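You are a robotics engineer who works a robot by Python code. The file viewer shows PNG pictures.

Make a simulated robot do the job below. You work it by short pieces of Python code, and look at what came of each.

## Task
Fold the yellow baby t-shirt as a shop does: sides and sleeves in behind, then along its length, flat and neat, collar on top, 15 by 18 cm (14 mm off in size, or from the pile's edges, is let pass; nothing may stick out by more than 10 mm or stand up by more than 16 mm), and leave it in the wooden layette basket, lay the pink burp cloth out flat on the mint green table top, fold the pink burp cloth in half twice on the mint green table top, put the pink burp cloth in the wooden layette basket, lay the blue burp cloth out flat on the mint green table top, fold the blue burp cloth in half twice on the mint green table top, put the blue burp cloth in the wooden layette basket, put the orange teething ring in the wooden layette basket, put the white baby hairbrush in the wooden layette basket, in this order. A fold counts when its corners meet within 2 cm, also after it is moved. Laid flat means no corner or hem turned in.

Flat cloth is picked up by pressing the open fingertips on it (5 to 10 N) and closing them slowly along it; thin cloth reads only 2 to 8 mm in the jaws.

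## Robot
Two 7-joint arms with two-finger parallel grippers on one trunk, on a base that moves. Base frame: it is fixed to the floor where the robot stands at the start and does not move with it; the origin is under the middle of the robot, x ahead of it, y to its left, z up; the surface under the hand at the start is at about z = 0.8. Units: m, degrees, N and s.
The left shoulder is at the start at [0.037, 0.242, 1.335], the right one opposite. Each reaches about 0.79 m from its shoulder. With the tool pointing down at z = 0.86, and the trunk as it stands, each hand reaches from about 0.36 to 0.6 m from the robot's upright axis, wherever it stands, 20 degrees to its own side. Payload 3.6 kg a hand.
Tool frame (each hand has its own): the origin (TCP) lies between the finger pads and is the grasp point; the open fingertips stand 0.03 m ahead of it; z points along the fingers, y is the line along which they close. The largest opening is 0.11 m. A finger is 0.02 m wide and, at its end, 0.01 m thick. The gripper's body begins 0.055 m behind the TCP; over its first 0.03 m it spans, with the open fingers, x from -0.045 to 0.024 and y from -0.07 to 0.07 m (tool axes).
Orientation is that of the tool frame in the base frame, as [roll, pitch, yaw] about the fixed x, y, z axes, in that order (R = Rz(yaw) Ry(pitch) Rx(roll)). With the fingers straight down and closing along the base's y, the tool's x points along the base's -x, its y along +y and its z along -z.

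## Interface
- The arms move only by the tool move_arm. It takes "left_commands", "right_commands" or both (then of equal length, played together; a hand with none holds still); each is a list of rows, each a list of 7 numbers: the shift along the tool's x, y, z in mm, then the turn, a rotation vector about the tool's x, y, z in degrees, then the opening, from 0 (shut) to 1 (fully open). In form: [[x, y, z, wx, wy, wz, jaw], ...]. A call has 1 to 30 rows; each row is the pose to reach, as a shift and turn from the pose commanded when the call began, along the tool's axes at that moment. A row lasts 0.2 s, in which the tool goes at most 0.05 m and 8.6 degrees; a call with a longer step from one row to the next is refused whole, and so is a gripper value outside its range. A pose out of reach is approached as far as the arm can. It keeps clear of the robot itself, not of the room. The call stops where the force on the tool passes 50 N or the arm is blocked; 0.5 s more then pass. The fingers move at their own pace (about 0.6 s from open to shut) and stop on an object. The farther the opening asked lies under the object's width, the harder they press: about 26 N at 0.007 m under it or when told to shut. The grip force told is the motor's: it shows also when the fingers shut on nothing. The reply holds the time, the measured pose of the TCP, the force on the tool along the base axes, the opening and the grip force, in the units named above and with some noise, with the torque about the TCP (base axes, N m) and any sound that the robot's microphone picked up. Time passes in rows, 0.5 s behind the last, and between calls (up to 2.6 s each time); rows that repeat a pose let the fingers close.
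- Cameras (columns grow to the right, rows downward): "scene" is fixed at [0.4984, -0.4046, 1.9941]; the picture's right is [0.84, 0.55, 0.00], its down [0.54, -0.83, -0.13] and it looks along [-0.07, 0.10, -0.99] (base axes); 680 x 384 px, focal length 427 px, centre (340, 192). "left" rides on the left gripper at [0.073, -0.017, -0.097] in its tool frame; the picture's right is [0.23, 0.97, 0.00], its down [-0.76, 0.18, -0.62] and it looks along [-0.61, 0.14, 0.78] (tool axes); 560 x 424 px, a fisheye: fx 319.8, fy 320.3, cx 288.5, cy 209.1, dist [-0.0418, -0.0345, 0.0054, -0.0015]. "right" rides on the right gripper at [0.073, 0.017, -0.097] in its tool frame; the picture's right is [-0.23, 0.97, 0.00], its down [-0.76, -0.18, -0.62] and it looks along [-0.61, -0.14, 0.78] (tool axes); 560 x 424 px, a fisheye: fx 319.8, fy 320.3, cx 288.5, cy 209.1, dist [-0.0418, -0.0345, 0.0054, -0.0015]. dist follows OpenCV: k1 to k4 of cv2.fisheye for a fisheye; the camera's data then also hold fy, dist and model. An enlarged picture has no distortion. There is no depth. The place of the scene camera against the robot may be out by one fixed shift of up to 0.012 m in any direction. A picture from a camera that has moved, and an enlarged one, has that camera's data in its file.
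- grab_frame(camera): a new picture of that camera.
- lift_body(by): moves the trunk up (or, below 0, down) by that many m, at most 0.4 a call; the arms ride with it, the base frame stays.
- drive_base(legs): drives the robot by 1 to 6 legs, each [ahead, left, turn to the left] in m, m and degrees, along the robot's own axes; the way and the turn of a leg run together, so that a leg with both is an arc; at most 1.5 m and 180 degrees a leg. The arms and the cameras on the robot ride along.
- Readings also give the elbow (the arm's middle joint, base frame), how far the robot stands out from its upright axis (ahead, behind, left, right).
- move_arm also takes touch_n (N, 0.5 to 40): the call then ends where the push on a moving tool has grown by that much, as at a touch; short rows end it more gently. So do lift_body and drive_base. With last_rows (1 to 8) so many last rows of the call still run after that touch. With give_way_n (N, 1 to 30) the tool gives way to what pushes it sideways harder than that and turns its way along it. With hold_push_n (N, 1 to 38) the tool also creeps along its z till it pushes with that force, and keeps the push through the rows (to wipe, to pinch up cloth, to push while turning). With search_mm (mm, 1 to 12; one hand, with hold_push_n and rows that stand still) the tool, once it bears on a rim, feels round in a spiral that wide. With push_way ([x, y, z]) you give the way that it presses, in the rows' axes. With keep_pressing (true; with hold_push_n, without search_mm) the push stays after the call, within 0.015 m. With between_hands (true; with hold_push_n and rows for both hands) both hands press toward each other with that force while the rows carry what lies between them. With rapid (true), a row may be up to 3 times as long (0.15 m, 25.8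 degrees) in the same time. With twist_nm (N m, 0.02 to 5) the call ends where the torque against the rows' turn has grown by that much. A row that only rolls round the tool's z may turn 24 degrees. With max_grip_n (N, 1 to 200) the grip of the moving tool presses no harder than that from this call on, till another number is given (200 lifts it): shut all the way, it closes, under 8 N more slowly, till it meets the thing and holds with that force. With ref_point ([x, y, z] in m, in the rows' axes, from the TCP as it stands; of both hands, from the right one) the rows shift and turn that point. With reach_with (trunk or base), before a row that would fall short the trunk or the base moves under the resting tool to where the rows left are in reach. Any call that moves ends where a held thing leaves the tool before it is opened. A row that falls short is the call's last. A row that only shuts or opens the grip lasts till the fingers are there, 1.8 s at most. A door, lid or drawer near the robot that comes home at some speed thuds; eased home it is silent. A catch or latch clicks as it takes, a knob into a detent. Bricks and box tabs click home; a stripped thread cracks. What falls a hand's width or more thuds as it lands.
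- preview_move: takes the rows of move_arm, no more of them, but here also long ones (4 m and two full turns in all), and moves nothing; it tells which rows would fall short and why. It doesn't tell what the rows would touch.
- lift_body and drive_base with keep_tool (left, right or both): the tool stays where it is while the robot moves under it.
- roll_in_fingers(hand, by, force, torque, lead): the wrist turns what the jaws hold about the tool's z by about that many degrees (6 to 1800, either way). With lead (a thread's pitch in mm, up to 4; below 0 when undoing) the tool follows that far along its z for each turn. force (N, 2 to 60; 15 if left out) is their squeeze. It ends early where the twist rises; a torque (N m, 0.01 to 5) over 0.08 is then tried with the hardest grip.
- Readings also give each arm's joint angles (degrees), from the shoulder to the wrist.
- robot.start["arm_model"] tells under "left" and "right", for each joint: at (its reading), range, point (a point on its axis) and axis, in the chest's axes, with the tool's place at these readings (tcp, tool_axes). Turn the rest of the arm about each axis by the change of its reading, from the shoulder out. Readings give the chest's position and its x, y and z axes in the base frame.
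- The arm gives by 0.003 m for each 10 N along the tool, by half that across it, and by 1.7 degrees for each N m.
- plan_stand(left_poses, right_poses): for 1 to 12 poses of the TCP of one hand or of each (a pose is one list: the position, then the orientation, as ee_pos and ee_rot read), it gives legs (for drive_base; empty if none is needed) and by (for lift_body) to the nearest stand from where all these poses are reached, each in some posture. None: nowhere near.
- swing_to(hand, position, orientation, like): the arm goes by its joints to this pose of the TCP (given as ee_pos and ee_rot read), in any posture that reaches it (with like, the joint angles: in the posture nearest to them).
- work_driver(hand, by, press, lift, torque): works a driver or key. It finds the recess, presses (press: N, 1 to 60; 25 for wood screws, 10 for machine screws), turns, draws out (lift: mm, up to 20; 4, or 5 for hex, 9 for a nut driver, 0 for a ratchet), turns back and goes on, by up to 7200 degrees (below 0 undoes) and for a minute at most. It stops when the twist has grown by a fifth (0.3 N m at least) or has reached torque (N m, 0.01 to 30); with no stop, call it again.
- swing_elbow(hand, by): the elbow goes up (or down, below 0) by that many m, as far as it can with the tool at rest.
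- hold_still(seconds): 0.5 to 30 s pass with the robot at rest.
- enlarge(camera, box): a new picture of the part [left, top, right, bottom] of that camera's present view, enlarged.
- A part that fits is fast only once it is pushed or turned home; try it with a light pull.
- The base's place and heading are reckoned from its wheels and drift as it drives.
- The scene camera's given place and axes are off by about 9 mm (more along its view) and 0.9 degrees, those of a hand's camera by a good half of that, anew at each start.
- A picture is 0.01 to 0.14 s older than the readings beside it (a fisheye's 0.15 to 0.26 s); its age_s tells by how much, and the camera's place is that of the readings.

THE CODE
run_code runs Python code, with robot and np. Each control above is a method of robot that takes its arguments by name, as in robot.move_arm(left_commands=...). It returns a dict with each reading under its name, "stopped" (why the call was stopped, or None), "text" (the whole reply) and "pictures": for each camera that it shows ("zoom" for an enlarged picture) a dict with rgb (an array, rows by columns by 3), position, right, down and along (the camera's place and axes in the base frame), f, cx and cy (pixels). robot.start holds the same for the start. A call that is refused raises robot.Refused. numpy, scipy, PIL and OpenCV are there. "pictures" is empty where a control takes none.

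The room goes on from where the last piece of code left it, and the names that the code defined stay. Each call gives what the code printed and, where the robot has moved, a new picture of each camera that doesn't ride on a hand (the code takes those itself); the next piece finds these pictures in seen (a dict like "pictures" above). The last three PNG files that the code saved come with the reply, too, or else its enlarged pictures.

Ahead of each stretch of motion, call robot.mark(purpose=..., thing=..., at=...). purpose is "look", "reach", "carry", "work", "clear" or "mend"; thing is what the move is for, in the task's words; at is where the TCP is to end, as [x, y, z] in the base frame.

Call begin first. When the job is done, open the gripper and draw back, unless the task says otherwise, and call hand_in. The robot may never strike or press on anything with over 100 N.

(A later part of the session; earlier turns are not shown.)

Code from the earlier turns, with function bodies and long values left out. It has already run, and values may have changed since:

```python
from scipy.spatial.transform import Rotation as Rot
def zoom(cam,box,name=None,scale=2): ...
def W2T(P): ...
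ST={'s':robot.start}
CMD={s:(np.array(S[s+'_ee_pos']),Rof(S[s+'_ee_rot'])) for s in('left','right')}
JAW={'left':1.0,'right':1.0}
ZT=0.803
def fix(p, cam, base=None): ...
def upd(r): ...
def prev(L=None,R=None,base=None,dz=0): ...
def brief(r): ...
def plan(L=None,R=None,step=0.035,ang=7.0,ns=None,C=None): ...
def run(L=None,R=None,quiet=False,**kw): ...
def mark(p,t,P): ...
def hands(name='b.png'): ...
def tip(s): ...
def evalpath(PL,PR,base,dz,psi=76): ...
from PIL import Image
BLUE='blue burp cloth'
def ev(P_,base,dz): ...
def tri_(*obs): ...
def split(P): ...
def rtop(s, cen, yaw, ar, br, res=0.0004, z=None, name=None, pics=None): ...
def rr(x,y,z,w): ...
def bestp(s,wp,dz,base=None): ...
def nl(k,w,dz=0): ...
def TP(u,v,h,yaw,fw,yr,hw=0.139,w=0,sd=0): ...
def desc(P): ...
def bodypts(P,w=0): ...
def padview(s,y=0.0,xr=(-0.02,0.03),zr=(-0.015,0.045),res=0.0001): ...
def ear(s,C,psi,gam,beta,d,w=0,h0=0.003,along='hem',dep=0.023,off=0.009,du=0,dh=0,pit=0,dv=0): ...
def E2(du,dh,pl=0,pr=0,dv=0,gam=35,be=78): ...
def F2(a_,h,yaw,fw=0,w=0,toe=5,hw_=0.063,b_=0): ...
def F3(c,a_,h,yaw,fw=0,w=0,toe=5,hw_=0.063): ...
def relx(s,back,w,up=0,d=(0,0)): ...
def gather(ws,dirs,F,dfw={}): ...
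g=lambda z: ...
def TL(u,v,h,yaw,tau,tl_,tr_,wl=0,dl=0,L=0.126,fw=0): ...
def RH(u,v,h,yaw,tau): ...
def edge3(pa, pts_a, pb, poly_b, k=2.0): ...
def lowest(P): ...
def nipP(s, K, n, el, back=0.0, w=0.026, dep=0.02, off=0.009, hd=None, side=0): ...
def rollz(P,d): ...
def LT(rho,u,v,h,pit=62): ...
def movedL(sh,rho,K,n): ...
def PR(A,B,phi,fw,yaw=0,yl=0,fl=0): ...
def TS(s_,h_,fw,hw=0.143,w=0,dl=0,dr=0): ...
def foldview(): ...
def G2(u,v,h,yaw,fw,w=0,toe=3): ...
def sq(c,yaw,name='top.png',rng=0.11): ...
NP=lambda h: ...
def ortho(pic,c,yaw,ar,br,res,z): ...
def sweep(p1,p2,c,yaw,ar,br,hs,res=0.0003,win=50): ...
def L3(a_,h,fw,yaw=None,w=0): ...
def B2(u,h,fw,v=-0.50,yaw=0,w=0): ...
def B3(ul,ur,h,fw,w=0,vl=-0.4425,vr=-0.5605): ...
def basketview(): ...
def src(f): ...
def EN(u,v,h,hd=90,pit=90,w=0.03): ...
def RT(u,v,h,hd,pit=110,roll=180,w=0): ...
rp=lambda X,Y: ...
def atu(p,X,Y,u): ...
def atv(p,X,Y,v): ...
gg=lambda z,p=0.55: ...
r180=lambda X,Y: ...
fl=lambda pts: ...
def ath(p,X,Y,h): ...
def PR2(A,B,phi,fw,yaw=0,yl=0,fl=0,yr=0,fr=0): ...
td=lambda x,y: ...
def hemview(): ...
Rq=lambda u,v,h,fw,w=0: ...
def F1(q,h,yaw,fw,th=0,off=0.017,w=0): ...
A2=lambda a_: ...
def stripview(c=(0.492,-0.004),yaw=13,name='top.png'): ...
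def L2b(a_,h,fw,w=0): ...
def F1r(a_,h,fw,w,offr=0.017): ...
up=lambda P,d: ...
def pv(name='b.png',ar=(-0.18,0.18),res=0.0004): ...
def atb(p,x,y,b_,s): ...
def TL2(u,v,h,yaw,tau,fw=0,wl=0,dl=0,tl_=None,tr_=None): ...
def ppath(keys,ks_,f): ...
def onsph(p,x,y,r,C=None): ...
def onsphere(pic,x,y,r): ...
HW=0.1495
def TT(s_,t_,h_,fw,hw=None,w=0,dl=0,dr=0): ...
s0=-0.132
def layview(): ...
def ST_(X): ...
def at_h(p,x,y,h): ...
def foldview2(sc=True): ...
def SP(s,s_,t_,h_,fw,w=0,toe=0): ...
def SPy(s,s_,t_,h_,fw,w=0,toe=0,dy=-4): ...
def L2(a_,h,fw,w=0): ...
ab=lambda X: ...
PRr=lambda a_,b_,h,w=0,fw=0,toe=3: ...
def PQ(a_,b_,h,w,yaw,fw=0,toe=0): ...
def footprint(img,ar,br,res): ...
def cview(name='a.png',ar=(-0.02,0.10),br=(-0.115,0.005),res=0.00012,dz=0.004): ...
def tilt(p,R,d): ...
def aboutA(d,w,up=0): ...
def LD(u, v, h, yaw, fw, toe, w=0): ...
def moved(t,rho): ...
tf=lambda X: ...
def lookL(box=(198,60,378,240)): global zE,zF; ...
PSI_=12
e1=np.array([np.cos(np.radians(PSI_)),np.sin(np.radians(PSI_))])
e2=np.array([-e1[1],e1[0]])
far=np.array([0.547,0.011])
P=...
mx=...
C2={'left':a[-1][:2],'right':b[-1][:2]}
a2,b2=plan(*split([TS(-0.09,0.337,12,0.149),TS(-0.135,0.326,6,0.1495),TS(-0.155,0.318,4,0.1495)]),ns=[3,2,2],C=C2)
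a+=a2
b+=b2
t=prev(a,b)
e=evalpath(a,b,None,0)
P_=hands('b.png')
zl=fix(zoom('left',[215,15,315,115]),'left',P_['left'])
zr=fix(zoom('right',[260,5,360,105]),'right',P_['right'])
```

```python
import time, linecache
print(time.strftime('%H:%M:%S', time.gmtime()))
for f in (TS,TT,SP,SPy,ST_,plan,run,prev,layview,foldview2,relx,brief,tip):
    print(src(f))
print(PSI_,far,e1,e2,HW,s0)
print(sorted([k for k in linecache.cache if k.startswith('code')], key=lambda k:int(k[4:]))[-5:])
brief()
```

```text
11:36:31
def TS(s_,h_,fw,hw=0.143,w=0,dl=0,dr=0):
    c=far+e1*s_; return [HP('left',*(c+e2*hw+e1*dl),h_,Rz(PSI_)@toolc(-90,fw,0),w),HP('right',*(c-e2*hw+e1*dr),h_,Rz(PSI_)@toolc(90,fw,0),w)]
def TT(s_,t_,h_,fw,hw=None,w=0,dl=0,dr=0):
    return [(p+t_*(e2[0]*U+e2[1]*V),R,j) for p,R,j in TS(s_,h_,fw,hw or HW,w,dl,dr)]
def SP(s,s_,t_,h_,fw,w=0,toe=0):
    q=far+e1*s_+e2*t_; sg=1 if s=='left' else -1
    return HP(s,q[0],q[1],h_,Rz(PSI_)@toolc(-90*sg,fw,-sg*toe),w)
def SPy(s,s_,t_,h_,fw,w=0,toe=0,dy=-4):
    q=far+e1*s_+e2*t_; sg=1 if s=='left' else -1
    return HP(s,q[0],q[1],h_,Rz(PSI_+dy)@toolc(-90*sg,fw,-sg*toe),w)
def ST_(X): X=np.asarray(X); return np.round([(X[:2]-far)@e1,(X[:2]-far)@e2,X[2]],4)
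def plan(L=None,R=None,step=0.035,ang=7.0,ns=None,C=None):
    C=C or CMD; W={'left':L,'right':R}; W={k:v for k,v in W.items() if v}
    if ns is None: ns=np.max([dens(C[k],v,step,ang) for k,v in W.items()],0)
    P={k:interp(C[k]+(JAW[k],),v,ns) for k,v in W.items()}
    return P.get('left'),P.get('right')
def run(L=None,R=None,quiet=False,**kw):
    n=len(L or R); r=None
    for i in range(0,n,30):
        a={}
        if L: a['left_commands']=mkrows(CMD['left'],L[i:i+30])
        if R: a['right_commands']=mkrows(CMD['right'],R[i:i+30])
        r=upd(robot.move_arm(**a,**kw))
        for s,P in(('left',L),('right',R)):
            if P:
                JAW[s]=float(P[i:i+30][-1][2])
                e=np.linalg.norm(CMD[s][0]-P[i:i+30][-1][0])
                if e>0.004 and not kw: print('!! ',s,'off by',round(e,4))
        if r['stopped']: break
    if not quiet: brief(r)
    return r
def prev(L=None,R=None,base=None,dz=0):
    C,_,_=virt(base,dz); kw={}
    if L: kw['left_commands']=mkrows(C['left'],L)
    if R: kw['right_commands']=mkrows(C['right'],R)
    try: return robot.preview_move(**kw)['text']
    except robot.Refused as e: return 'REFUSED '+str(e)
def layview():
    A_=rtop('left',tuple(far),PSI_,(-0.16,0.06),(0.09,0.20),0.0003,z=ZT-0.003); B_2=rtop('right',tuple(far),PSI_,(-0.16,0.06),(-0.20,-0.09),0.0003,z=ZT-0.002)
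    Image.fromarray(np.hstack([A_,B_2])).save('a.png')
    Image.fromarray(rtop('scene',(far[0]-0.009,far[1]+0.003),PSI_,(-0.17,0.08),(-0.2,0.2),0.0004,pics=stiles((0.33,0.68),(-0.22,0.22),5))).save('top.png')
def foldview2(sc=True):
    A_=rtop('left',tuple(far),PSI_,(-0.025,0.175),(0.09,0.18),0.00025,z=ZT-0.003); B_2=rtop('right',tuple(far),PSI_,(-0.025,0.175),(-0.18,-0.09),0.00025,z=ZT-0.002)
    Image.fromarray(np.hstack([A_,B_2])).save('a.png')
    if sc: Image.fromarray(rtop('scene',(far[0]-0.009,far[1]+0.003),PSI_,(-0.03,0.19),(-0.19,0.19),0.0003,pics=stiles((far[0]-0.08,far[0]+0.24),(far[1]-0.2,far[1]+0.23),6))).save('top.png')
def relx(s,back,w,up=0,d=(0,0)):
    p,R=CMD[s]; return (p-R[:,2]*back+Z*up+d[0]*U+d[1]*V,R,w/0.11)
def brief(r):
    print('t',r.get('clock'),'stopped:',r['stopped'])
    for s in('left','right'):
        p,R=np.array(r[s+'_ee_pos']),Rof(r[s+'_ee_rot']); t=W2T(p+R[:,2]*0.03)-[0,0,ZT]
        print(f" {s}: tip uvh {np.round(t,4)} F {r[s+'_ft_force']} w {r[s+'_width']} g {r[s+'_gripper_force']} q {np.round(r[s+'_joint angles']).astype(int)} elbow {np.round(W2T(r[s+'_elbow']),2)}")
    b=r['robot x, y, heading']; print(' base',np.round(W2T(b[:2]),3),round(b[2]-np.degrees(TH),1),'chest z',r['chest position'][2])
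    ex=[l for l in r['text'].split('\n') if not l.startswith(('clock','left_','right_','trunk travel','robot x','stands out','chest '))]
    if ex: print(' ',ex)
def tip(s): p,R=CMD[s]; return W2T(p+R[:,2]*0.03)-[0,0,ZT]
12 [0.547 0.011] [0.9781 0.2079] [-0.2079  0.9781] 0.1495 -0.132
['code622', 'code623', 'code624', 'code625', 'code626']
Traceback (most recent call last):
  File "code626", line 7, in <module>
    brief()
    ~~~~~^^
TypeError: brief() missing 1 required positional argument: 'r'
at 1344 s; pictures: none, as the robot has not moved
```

```python
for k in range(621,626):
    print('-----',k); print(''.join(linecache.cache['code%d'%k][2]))
brief(ST['s'])
```

```text
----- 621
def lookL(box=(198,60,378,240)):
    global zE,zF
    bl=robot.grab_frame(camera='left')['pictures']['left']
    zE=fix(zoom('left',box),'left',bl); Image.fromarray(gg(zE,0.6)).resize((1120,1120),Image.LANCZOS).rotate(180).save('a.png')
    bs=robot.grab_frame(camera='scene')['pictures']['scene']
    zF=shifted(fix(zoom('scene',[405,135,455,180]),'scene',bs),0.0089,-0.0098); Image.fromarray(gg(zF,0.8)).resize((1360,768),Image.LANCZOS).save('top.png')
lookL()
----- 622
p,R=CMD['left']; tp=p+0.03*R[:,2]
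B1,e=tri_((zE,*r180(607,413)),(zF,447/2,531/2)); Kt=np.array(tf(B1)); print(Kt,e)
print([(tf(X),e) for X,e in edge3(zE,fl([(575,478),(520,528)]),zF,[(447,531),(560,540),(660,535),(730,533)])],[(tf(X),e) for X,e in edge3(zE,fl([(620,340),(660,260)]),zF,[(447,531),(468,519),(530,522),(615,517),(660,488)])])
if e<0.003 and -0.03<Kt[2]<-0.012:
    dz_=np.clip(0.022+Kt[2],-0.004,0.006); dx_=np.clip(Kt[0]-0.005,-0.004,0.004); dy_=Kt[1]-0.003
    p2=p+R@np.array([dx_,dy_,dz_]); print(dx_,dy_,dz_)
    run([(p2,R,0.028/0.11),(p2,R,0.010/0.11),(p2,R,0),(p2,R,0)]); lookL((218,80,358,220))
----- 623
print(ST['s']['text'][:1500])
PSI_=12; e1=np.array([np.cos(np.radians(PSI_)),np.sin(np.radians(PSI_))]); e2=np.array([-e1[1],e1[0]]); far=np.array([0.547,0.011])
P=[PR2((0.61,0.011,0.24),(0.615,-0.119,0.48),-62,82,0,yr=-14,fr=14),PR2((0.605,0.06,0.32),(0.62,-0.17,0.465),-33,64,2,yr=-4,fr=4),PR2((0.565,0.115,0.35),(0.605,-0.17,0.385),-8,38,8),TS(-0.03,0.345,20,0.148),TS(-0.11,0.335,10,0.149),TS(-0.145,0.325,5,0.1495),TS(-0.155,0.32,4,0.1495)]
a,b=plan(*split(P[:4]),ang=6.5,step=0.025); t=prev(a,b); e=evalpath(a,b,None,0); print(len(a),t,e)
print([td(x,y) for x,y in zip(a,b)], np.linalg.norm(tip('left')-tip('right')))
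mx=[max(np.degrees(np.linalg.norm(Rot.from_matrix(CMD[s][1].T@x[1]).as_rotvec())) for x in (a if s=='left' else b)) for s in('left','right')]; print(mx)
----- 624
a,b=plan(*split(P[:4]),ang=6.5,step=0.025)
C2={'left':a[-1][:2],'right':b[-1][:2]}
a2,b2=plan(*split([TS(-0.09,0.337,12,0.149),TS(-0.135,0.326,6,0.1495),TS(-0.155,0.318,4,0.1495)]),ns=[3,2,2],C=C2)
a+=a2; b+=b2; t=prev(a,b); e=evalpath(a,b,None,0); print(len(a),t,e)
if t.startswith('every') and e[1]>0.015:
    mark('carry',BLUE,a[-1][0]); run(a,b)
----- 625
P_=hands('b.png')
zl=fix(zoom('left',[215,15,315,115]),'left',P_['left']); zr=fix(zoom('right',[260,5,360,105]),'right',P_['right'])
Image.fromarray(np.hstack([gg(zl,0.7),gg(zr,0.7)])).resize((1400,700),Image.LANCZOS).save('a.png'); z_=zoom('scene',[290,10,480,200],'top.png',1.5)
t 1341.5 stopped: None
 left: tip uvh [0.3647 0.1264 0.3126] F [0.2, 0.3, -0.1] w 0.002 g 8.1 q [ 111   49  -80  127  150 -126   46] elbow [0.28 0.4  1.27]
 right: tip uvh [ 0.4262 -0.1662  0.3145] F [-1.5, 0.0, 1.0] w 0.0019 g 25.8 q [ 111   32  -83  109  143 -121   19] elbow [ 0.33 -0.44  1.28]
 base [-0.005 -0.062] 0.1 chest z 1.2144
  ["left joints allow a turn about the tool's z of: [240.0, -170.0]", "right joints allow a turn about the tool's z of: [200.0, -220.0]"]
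at 1344 s; pictures: none, as the robot has not moved
```

```python
LY=[TT(s0-0.003,0,0.295,3),TT(s0+0.027,0,0.283,2),TT(s0+0.064,0,0.259,1),TT(s0+0.115,0,0.206,0),TT(s0+0.16,0,0.152,0)]
a,b=plan(*split(LY),ns=[2,2,3,4,4]); t=prev(a,b); print(t,evalpath(a,b,None,0),JAW)
if t.startswith('every'):
    mark('work',BLUE,a[-1][0]); run(a,b); P_=hands('b.png'); layview()
```

```text
every row is in reach (18, np.float64(0.175), 46, np.float64(0.141)) {'left': 0.0, 'right': 0.0}
t 1347.3 stopped: None
 left: tip uvh [0.5433 0.1618 0.1467] F [-0.1, 0.2, 0.4] w 0.002 g 8.2 q [  80   36  -71   84  116 -119    7] elbow [0.32 0.34 1.14]
 right: tip uvh [ 0.6046 -0.1283  0.1471] F [-1.5, 0.0, 0.6] w 0.0019 g 26.2 q [  87    4  -76   47  111 -113  -24] elbow [ 0.37 -0.3   1.17]
 base [-0.005 -0.062] 0.1 chest z 1.2147
  ["left joints allow a turn about the tool's z of: [200.0, -190.0]", "right joints allow a turn about the tool's z of: [220.0, -150.0]"]
at 1348 s; pictures: scene, b.png, a.png, top.png
```

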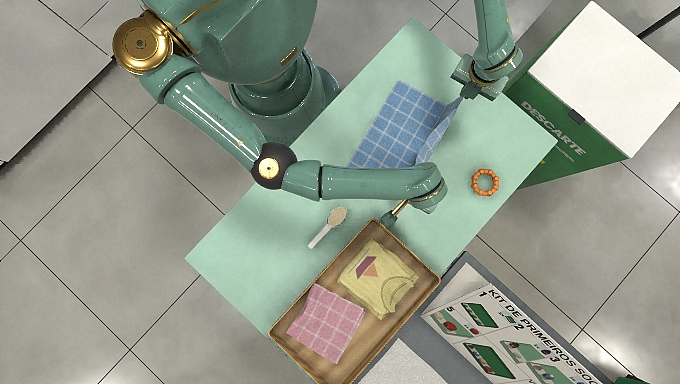

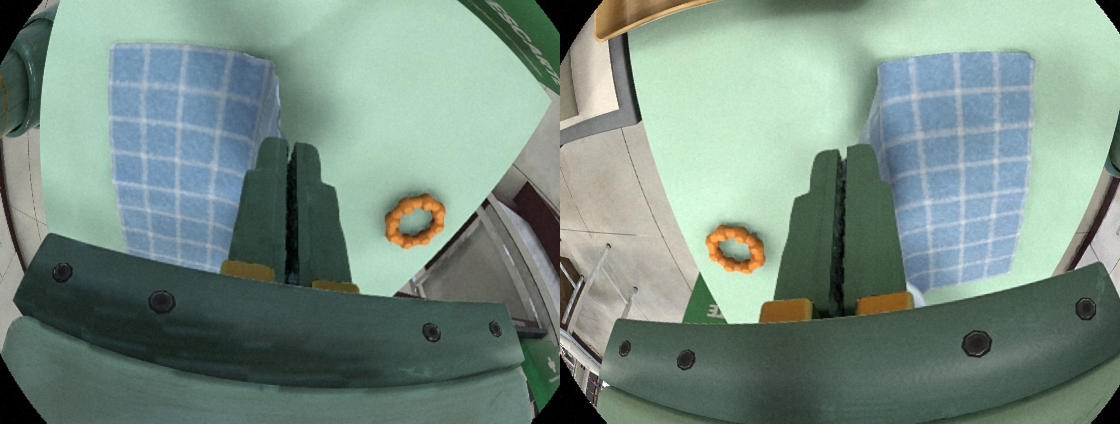

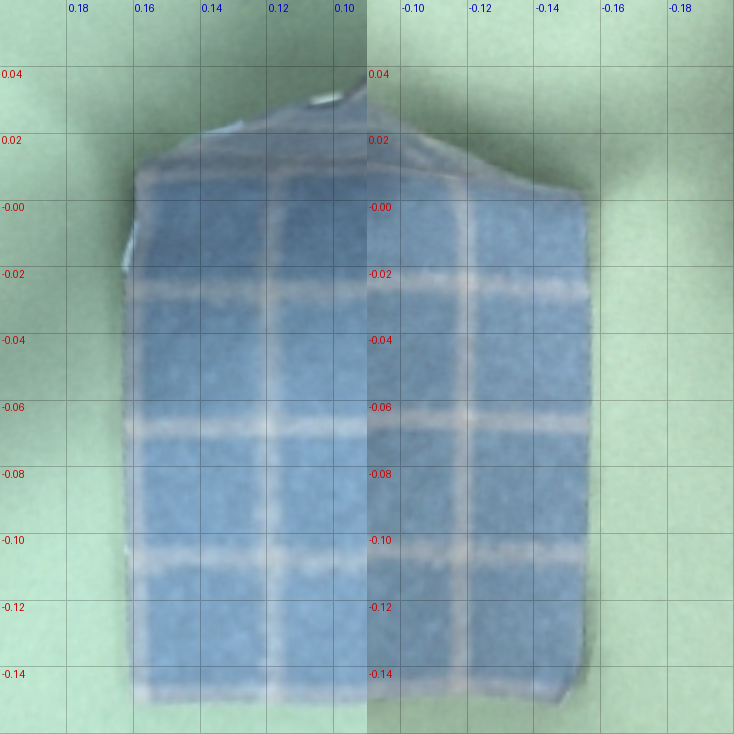

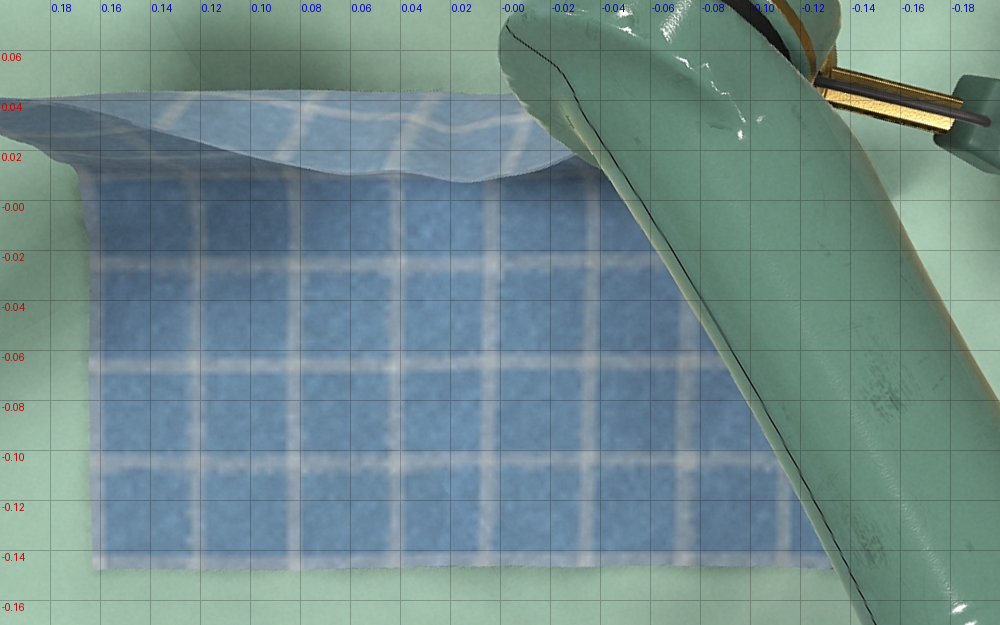

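```python
zr=fix(zoom('right',[445,35,495,85]),'right',P_['right']); Image.fromarray(gg(zr,0.8)).resize((900,900),Image.LANCZOS).save('a.png')
zl=fix(zoom('left',[90,150,190,270]),'left',P_['left']); Image.fromarray(gg(zl,0.8)).resize((700,700),Image.LANCZOS).save('b.png')
```

```text
at 1348 s; pictures: a.png, b.png
```

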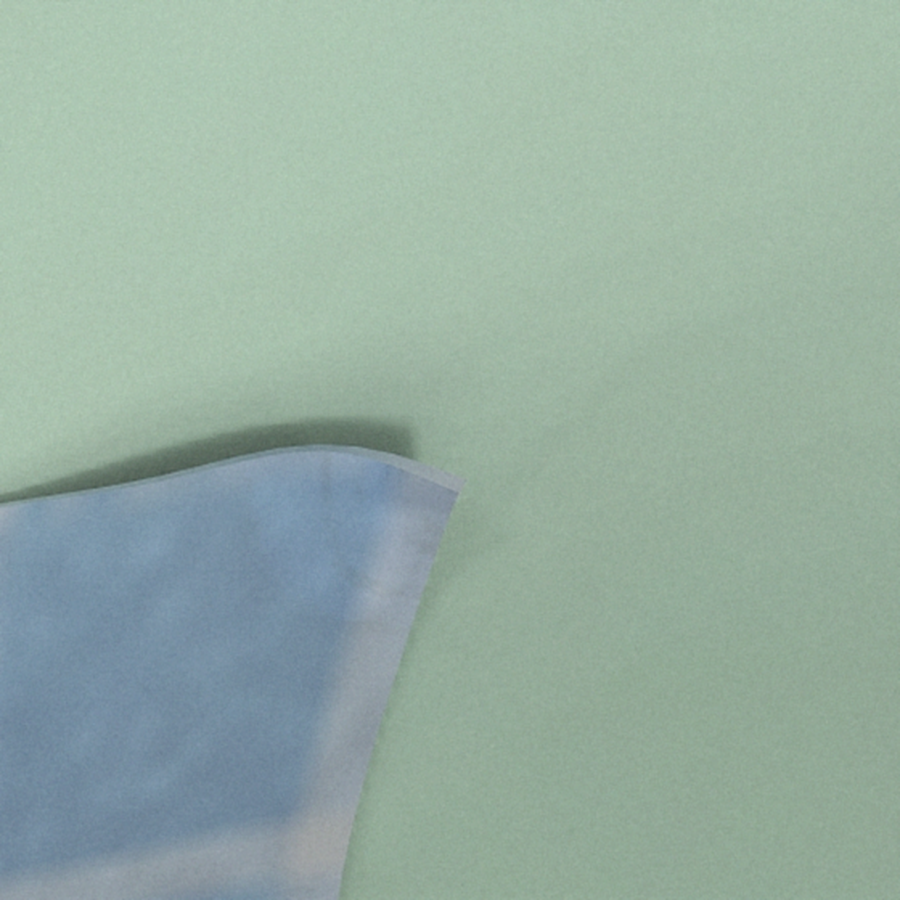

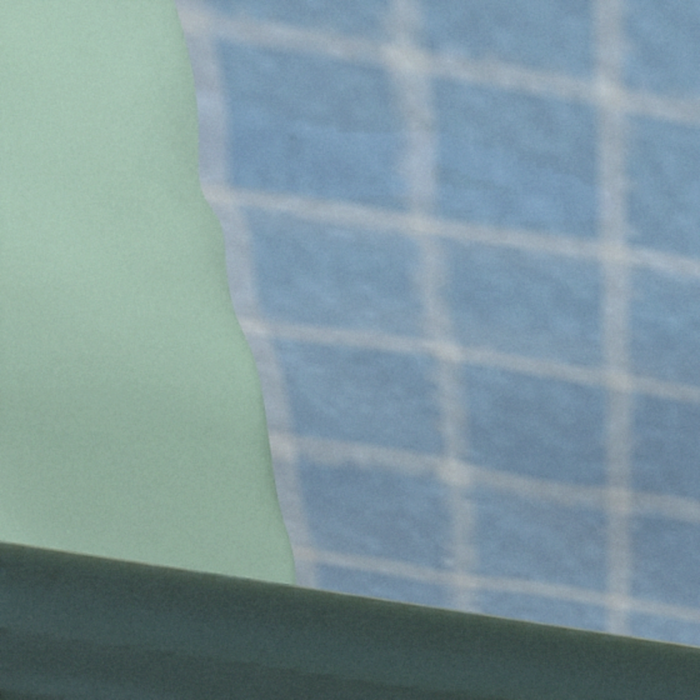

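```python
far=far+e1*(-0.149)+e2*(0.0025); PSI_=12.2; e1=np.array([np.cos(np.radians(PSI_)),np.sin(np.radians(PSI_))]); e2=np.array([-e1[1],e1[0]]); print(far,ST_(tip('left')),ST_(tip('right')))
FO=[TT(0.156,-0.001,0.124,-1,0.150),TT(0.123,0,0.10,5,0.151),TT(0.089,0,0.072,12,0.152),TT(0.066,0,0.048,16,0.1525)]
print(ev(FO,None,-0.07),ev([TT(0.029,0,0.011,15,0.153)],None,-0.07))
mark('work',BLUE,FO[-1][0][0]); r=upd(robot.lift_body(by=-0.07,keep_tool='both')); brief(r)
a,b=plan(*split(FO),ns=[2,2,3,2]); t=prev(a,b); print(t,evalpath(a,b,None,0))
if t.startswith('every'):
    run(a,b); P_=hands('b.png'); foldview2()
```

```text
[ 0.4007 -0.0175] [0.1772 0.1451 0.1467] [ 0.1759 -0.1513  0.1471]
(15.0, 0.176, 64.0, 0.167) (11.0, 0.182, 115.0, 0.141)
t 1349.8 stopped: None
 left: tip uvh [0.5429 0.1619 0.1472] F [-0.3, 0.5, 0.2] w 0.002 g 8.5 q [  92   40  -72   91  129 -128   17] elbow [0.34 0.36 1.11]
 right: tip uvh [ 0.605  -0.1284  0.1478] F [-1.4, -0.5, 0.6] w 0.0019 g 25.7 q [  97    8  -76   58  122 -124  -11] elbow [ 0.39 -0.32  1.13]
 base [-0.005 -0.062] 0.1 chest z 1.1476
every row is in reach (14, np.float64(0.175), 62, np.float64(0.165))
t 1352.3 stopped: None
 left: tip uvh [0.4325 0.1457 0.0436] F [0.1, 0.7, 0.2] w 0.002 g 8.3 q [  72   51  -76  130   93 -115   35] elbow [0.28 0.41 1.05]
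 right: tip uvh [ 0.4968 -0.1518  0.0447] F [-2.1, 0.3, 1.1] w 0.0019 g 25.8 q [  79   31  -80  110   92 -107    8] elbow [ 0.34 -0.44  1.04]
 base [-0.005 -0.062] 0.1 chest z 1.1475
  ["left joints allow a turn about the tool's z of: [210.0, -130.0]", "right joints allow a turn about the tool's z of: [160.0, -180.0]"]
at 1352 s; pictures: scene, b.png, a.png, top.png
```

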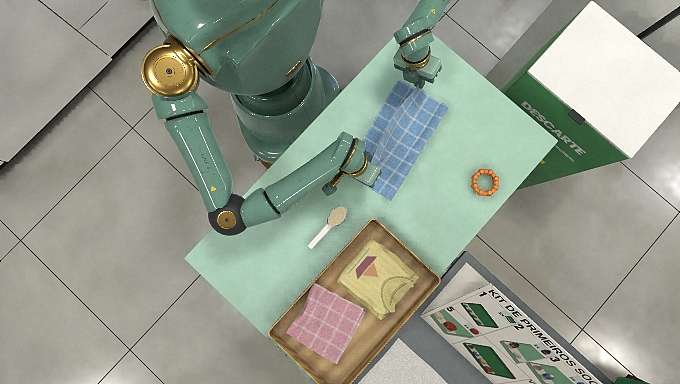

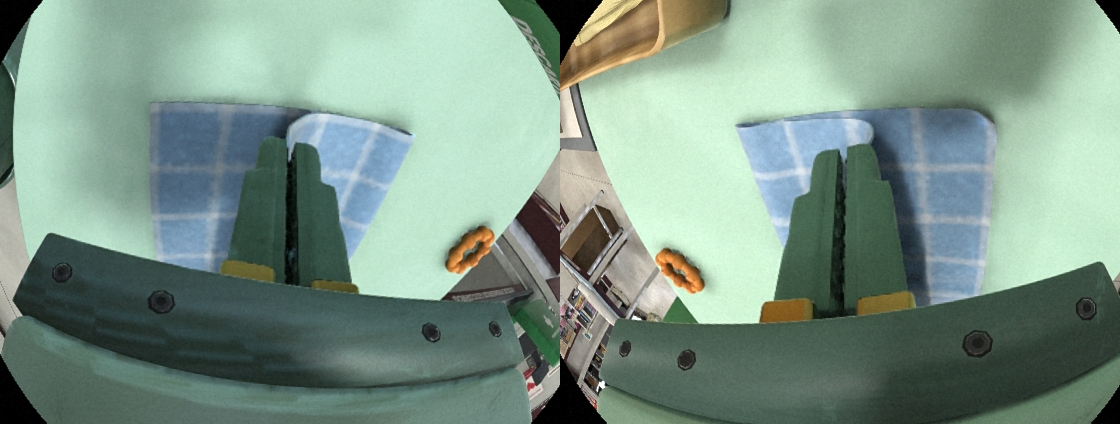

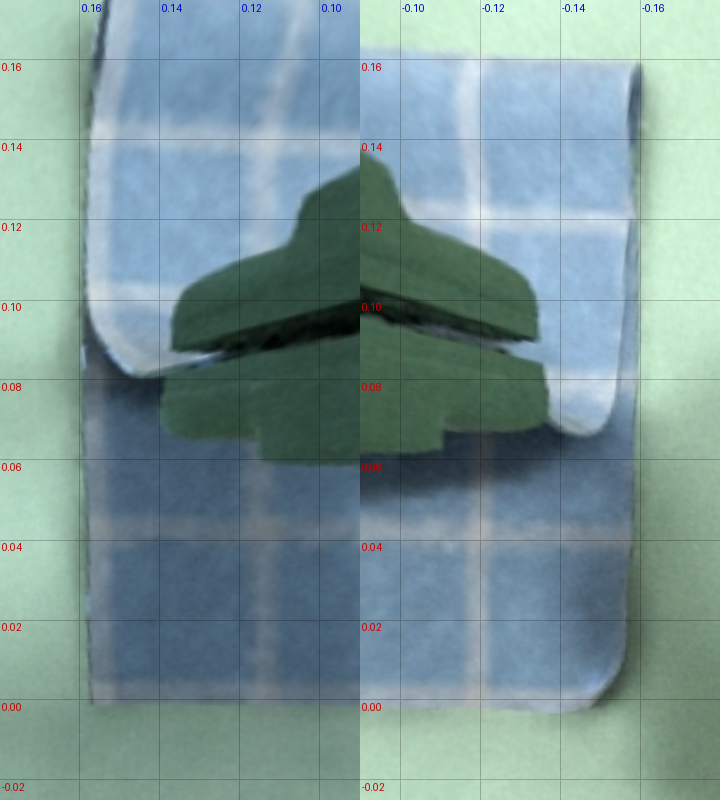

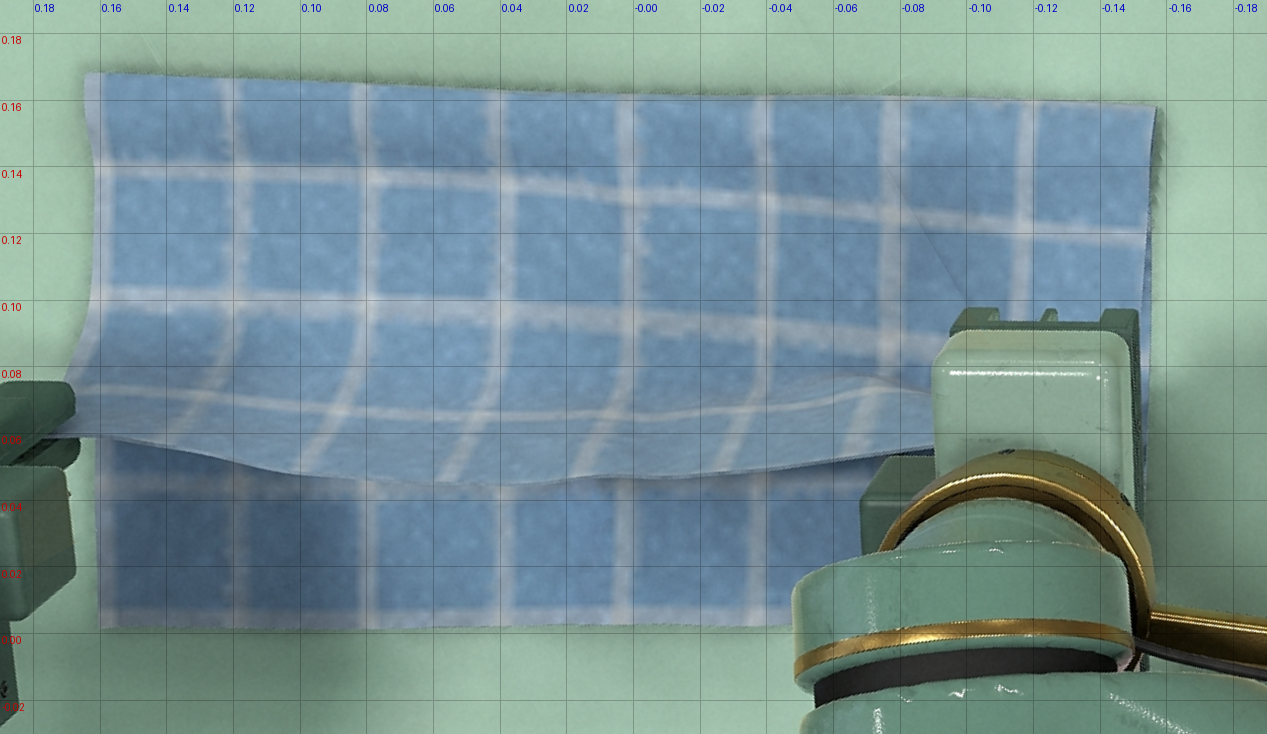

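```python
L_=[SP('left',0.046,0.1525,0.044,16),SP('left',0.034,0.1525,0.03,16)]
R_=[SP('right',0.052,-0.153,0.041,16),SP('right',0.039,-0.1535,0.028,16)]
a,b=plan(L_,R_,ns=[2,2]); t=prev(a,b); print(t,evalpath(a,b,None,0))
if t.startswith('every'):
    run(a,b); P_=hands('b.png'); foldview2()
```

```text
every row is in reach (10, np.float64(0.181), 111, np.float64(0.138))
t 1353.6 stopped: None
 left: tip uvh [0.4022 0.139  0.0248] F [0.0, 0.3, 0.1] w 0.002 g 7.9 q [  69   51  -79  134   88 -115   40] elbow [0.27 0.41 1.03]
 right: tip uvh [ 0.472  -0.16    0.0238] F [-1.9, 0.3, 1.1] w 0.0019 g 26.1 q [  76   34  -82  115   87 -106   11] elbow [ 0.33 -0.45  1.03]
 base [-0.005 -0.062] 0.1 chest z 1.1475
  ["left joints allow a turn about the tool's z of: [210.0, -130.0]", "right joints allow a turn about the tool's z of: [160.0, -180.0]"]
at 1354 s; pictures: scene, b.png, a.png, top.png
```

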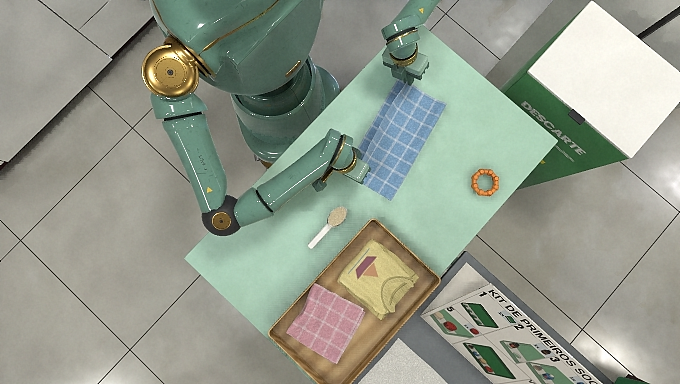

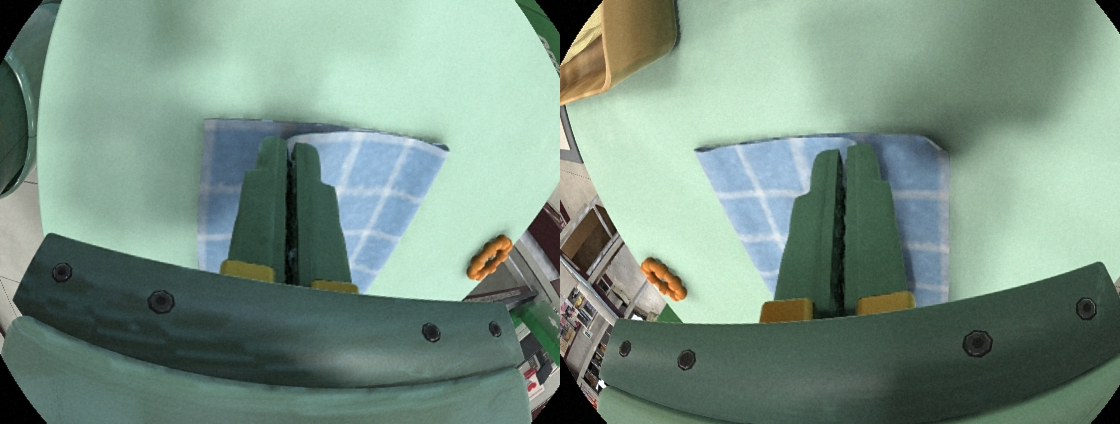

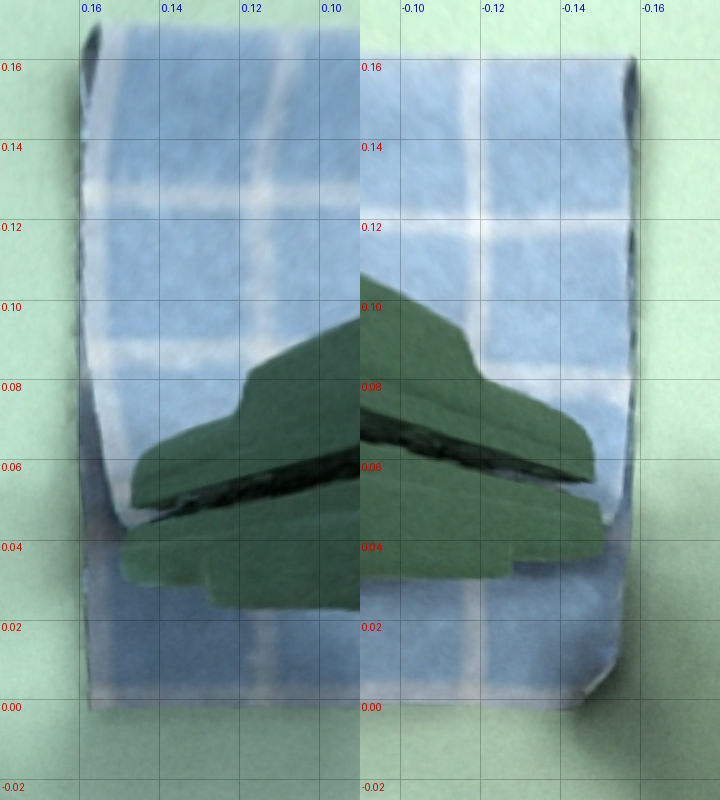

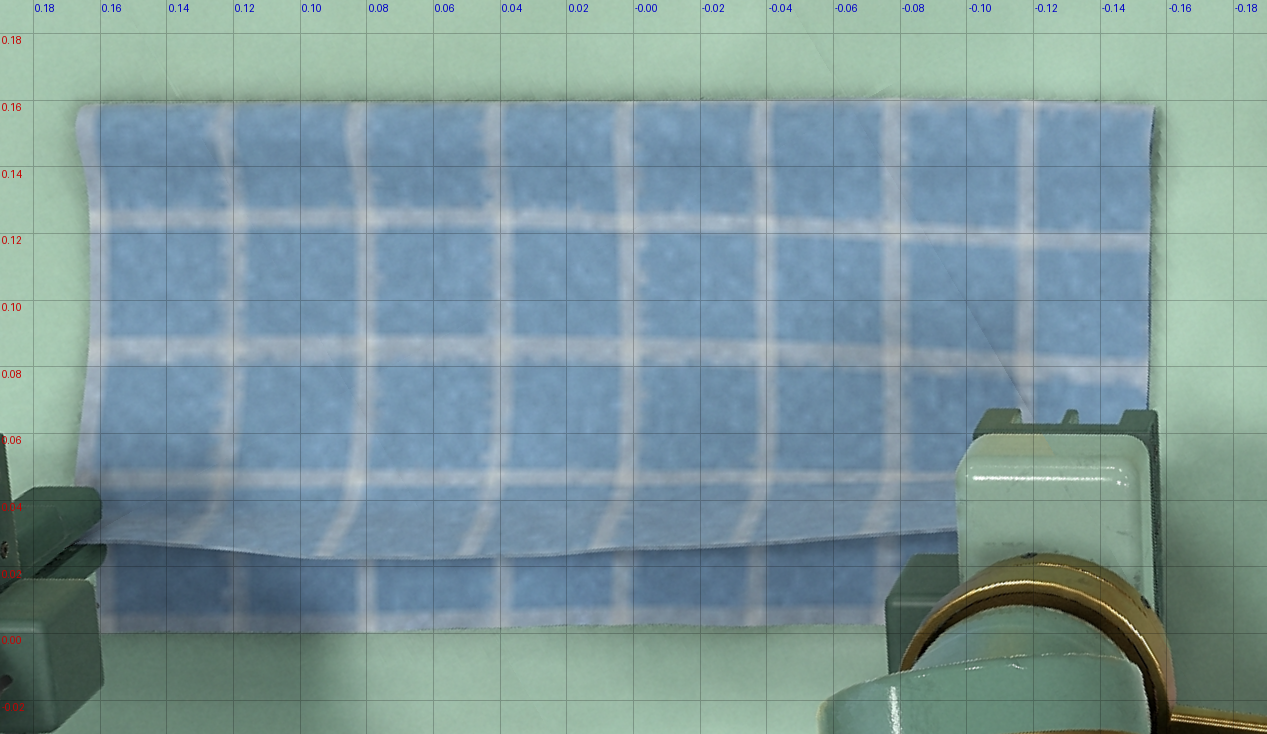

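```python
print(src(rtop))
from scipy.ndimage import gaussian_filter1d
from scipy.signal import find_peaks
def stripes(img,x0,res,r0,r1,sg=-1,sm=0.0016):
    g_=img[r0:r1].astype(float); pr=(g_[...,0]/(g_[...,2]+1)).mean(0); pr=gaussian_filter1d(pr,sm/res)
    pk,_=find_peaks(pr,prominence=0.03,distance=int(0.02/res)); out=[]
    for k in pk:
        w=int(0.008/res); seg=pr[max(k-w,0):k+w+1]; xs=np.arange(max(k-w,0),max(k-w,0)+len(seg)); ww=np.clip(seg-(seg.max()+seg.min())/2,0,None)
        out.append(x0+sg*res*(xs@ww/ww.sum()))
    return np.round(np.array(out)*1000,1)
im_=np.array(Image.open('top.png'))[...,:3]
def row(s_): return int((0.19-s_)/0.0003)
for s1,s2 in((0.019,0.010),(0.076,0.053),(0.112,0.094),(0.138,0.13)):
    print(s1,s2,stripes(im_,0.19,0.0003,row(s1),row(s2)))
```

```text
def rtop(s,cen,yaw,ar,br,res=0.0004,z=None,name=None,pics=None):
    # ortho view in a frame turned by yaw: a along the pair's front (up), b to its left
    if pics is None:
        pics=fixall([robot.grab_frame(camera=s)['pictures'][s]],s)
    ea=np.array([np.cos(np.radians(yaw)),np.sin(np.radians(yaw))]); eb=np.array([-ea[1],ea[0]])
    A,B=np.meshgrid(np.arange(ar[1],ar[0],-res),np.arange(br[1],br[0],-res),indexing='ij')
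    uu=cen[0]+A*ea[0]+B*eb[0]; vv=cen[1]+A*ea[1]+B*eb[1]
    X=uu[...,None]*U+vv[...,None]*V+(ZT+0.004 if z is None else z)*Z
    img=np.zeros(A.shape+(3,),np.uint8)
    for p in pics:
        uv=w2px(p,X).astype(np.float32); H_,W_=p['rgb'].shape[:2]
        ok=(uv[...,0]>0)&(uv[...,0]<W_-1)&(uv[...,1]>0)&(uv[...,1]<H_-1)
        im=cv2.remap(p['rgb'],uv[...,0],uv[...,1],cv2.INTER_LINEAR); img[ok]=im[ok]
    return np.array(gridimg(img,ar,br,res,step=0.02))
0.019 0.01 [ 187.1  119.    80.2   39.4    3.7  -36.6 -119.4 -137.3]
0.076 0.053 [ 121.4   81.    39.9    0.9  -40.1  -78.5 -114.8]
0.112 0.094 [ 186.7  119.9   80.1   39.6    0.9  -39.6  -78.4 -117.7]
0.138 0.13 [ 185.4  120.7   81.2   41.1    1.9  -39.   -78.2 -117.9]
at 1354 s; pictures: none, as the robot has not moved
```

```python
zr_a=zr
zr_b=fix(zoom('right',[335,105,405,175]),'right',P_['right']); Image.fromarray(gg(zr_b,0.7)).resize((900,900),Image.LANCZOS).save('a.png')
```

```text
at 1354 s; pictures: a.png
```

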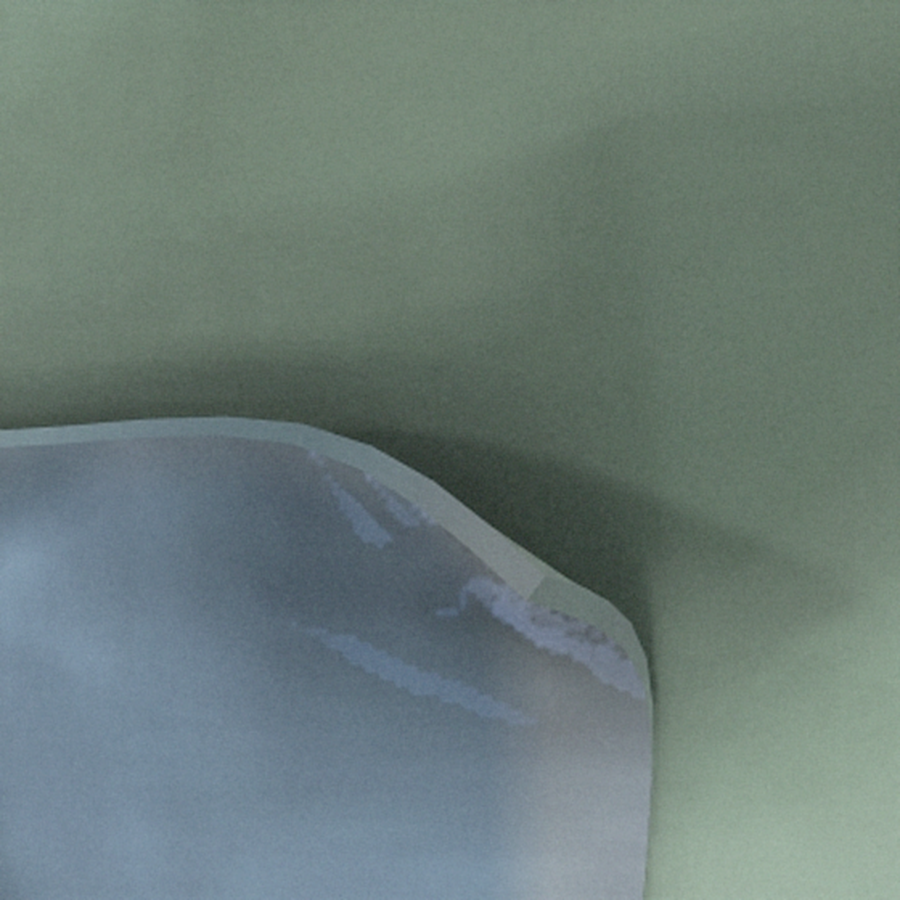

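```python
print(zr_a['rgb'].shape,zr_b['rgb'].shape)
k_=zr_a['rgb'].shape[1]/900
X,e=tri_((zr_a,461*k_,482*k_),(zr_b,543*k_,577*k_)); print('tip',ST_(X),e)
print('cam',ST_(W2T(zr_b['position'])-[0,0,ZT]))
for n_,p_ in(('side bend',(300,425)),('hem bend',(650,690)),('side',(0,432)),('hem',(645,890))): print(n_,ST_(at_h(zr_b,p_[0]*k_,p_[1]*k_,-0.001)))
```

```text
(560, 560, 3) (560, 560, 3)
tip [ 0.0011 -0.152   0.0066] 0.0008
cam [-0.0097 -0.2243  0.1337]
side bend [ 0.0113 -0.1548 -0.001 ]
hem bend [-0.0029 -0.1409 -0.001 ]
side [ 0.0244 -0.1555 -0.001 ]
hem [-0.0025 -0.1301 -0.001 ]
at 1354 s; pictures: none, as the robot has not moved
```

```python
L_=[SP('left',0.027,0.1555,0.024,16),SP('left',0.0235,0.1555,0.012,15)]
R_=[SP('right',0.035,-0.1515,0.021,16),SP('right',0.030,-0.151,0.012,15)]
a,b=plan(L_,R_,ns=[2,2]); t=prev(a,b); print(t,evalpath(a,b,None,0))
if t.startswith('every'):
    run(a,b); P_=hands('b.png'); foldview2()
    im_=np.array(Image.open('top.png'))[...,:3]
    for s1,s2 in((0.007,0.002),(0.035,0.025),(0.07,0.05),(0.112,0.094),(0.138,0.13)):
        print(s1,s2,stripes(im_,0.19,0.0003,row(s1),row(s2)))
```

```text
every row is in reach (8, np.float64(0.183), 115, np.float64(0.133))
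t 1355.2 stopped: None
 left: tip uvh [0.3907 0.1387 0.008 ] F [0.0, 0.4, 0.1] w 0.002 g 8.4 q [  67   52  -80  135   86 -114   40] elbow [0.26 0.41 1.03]
 right: tip uvh [ 0.4614 -0.1592  0.0089] F [-2.0, 0.3, 1.3] w 0.0019 g 25.9 q [  74   33  -83  115   86 -106   11] elbow [ 0.33 -0.45  1.02]
 base [-0.005 -0.062] 0.1 chest z 1.1475
  ["left joints allow a turn about the tool's z of: [210.0, -130.0]", "right joints allow a turn about the tool's z of: [160.0, -180.0]"]
0.007 0.002 [ 167.9  120.8   82.    42.1    5.3  -35.1  -74.7 -118.2]
0.035 0.025 [ 180.8  122.5   82.6   42.     3.5  -37.5  -76.1 -144.7]
0.07 0.05 [ 187.1  122.3   82.9   42.2    3.9  -37.2  -75.8 -113.6]
0.112 0.094 [ 186.6  124.    84.4   43.9    5.2  -35.5  -74.3 -113.9]
0.138 0.13 [ 185.3  126.8   87.3   46.6    7.1  -34.2  -73.5 -113.4]
at 1355 s; pictures: scene, b.png, a.png, top.png
```

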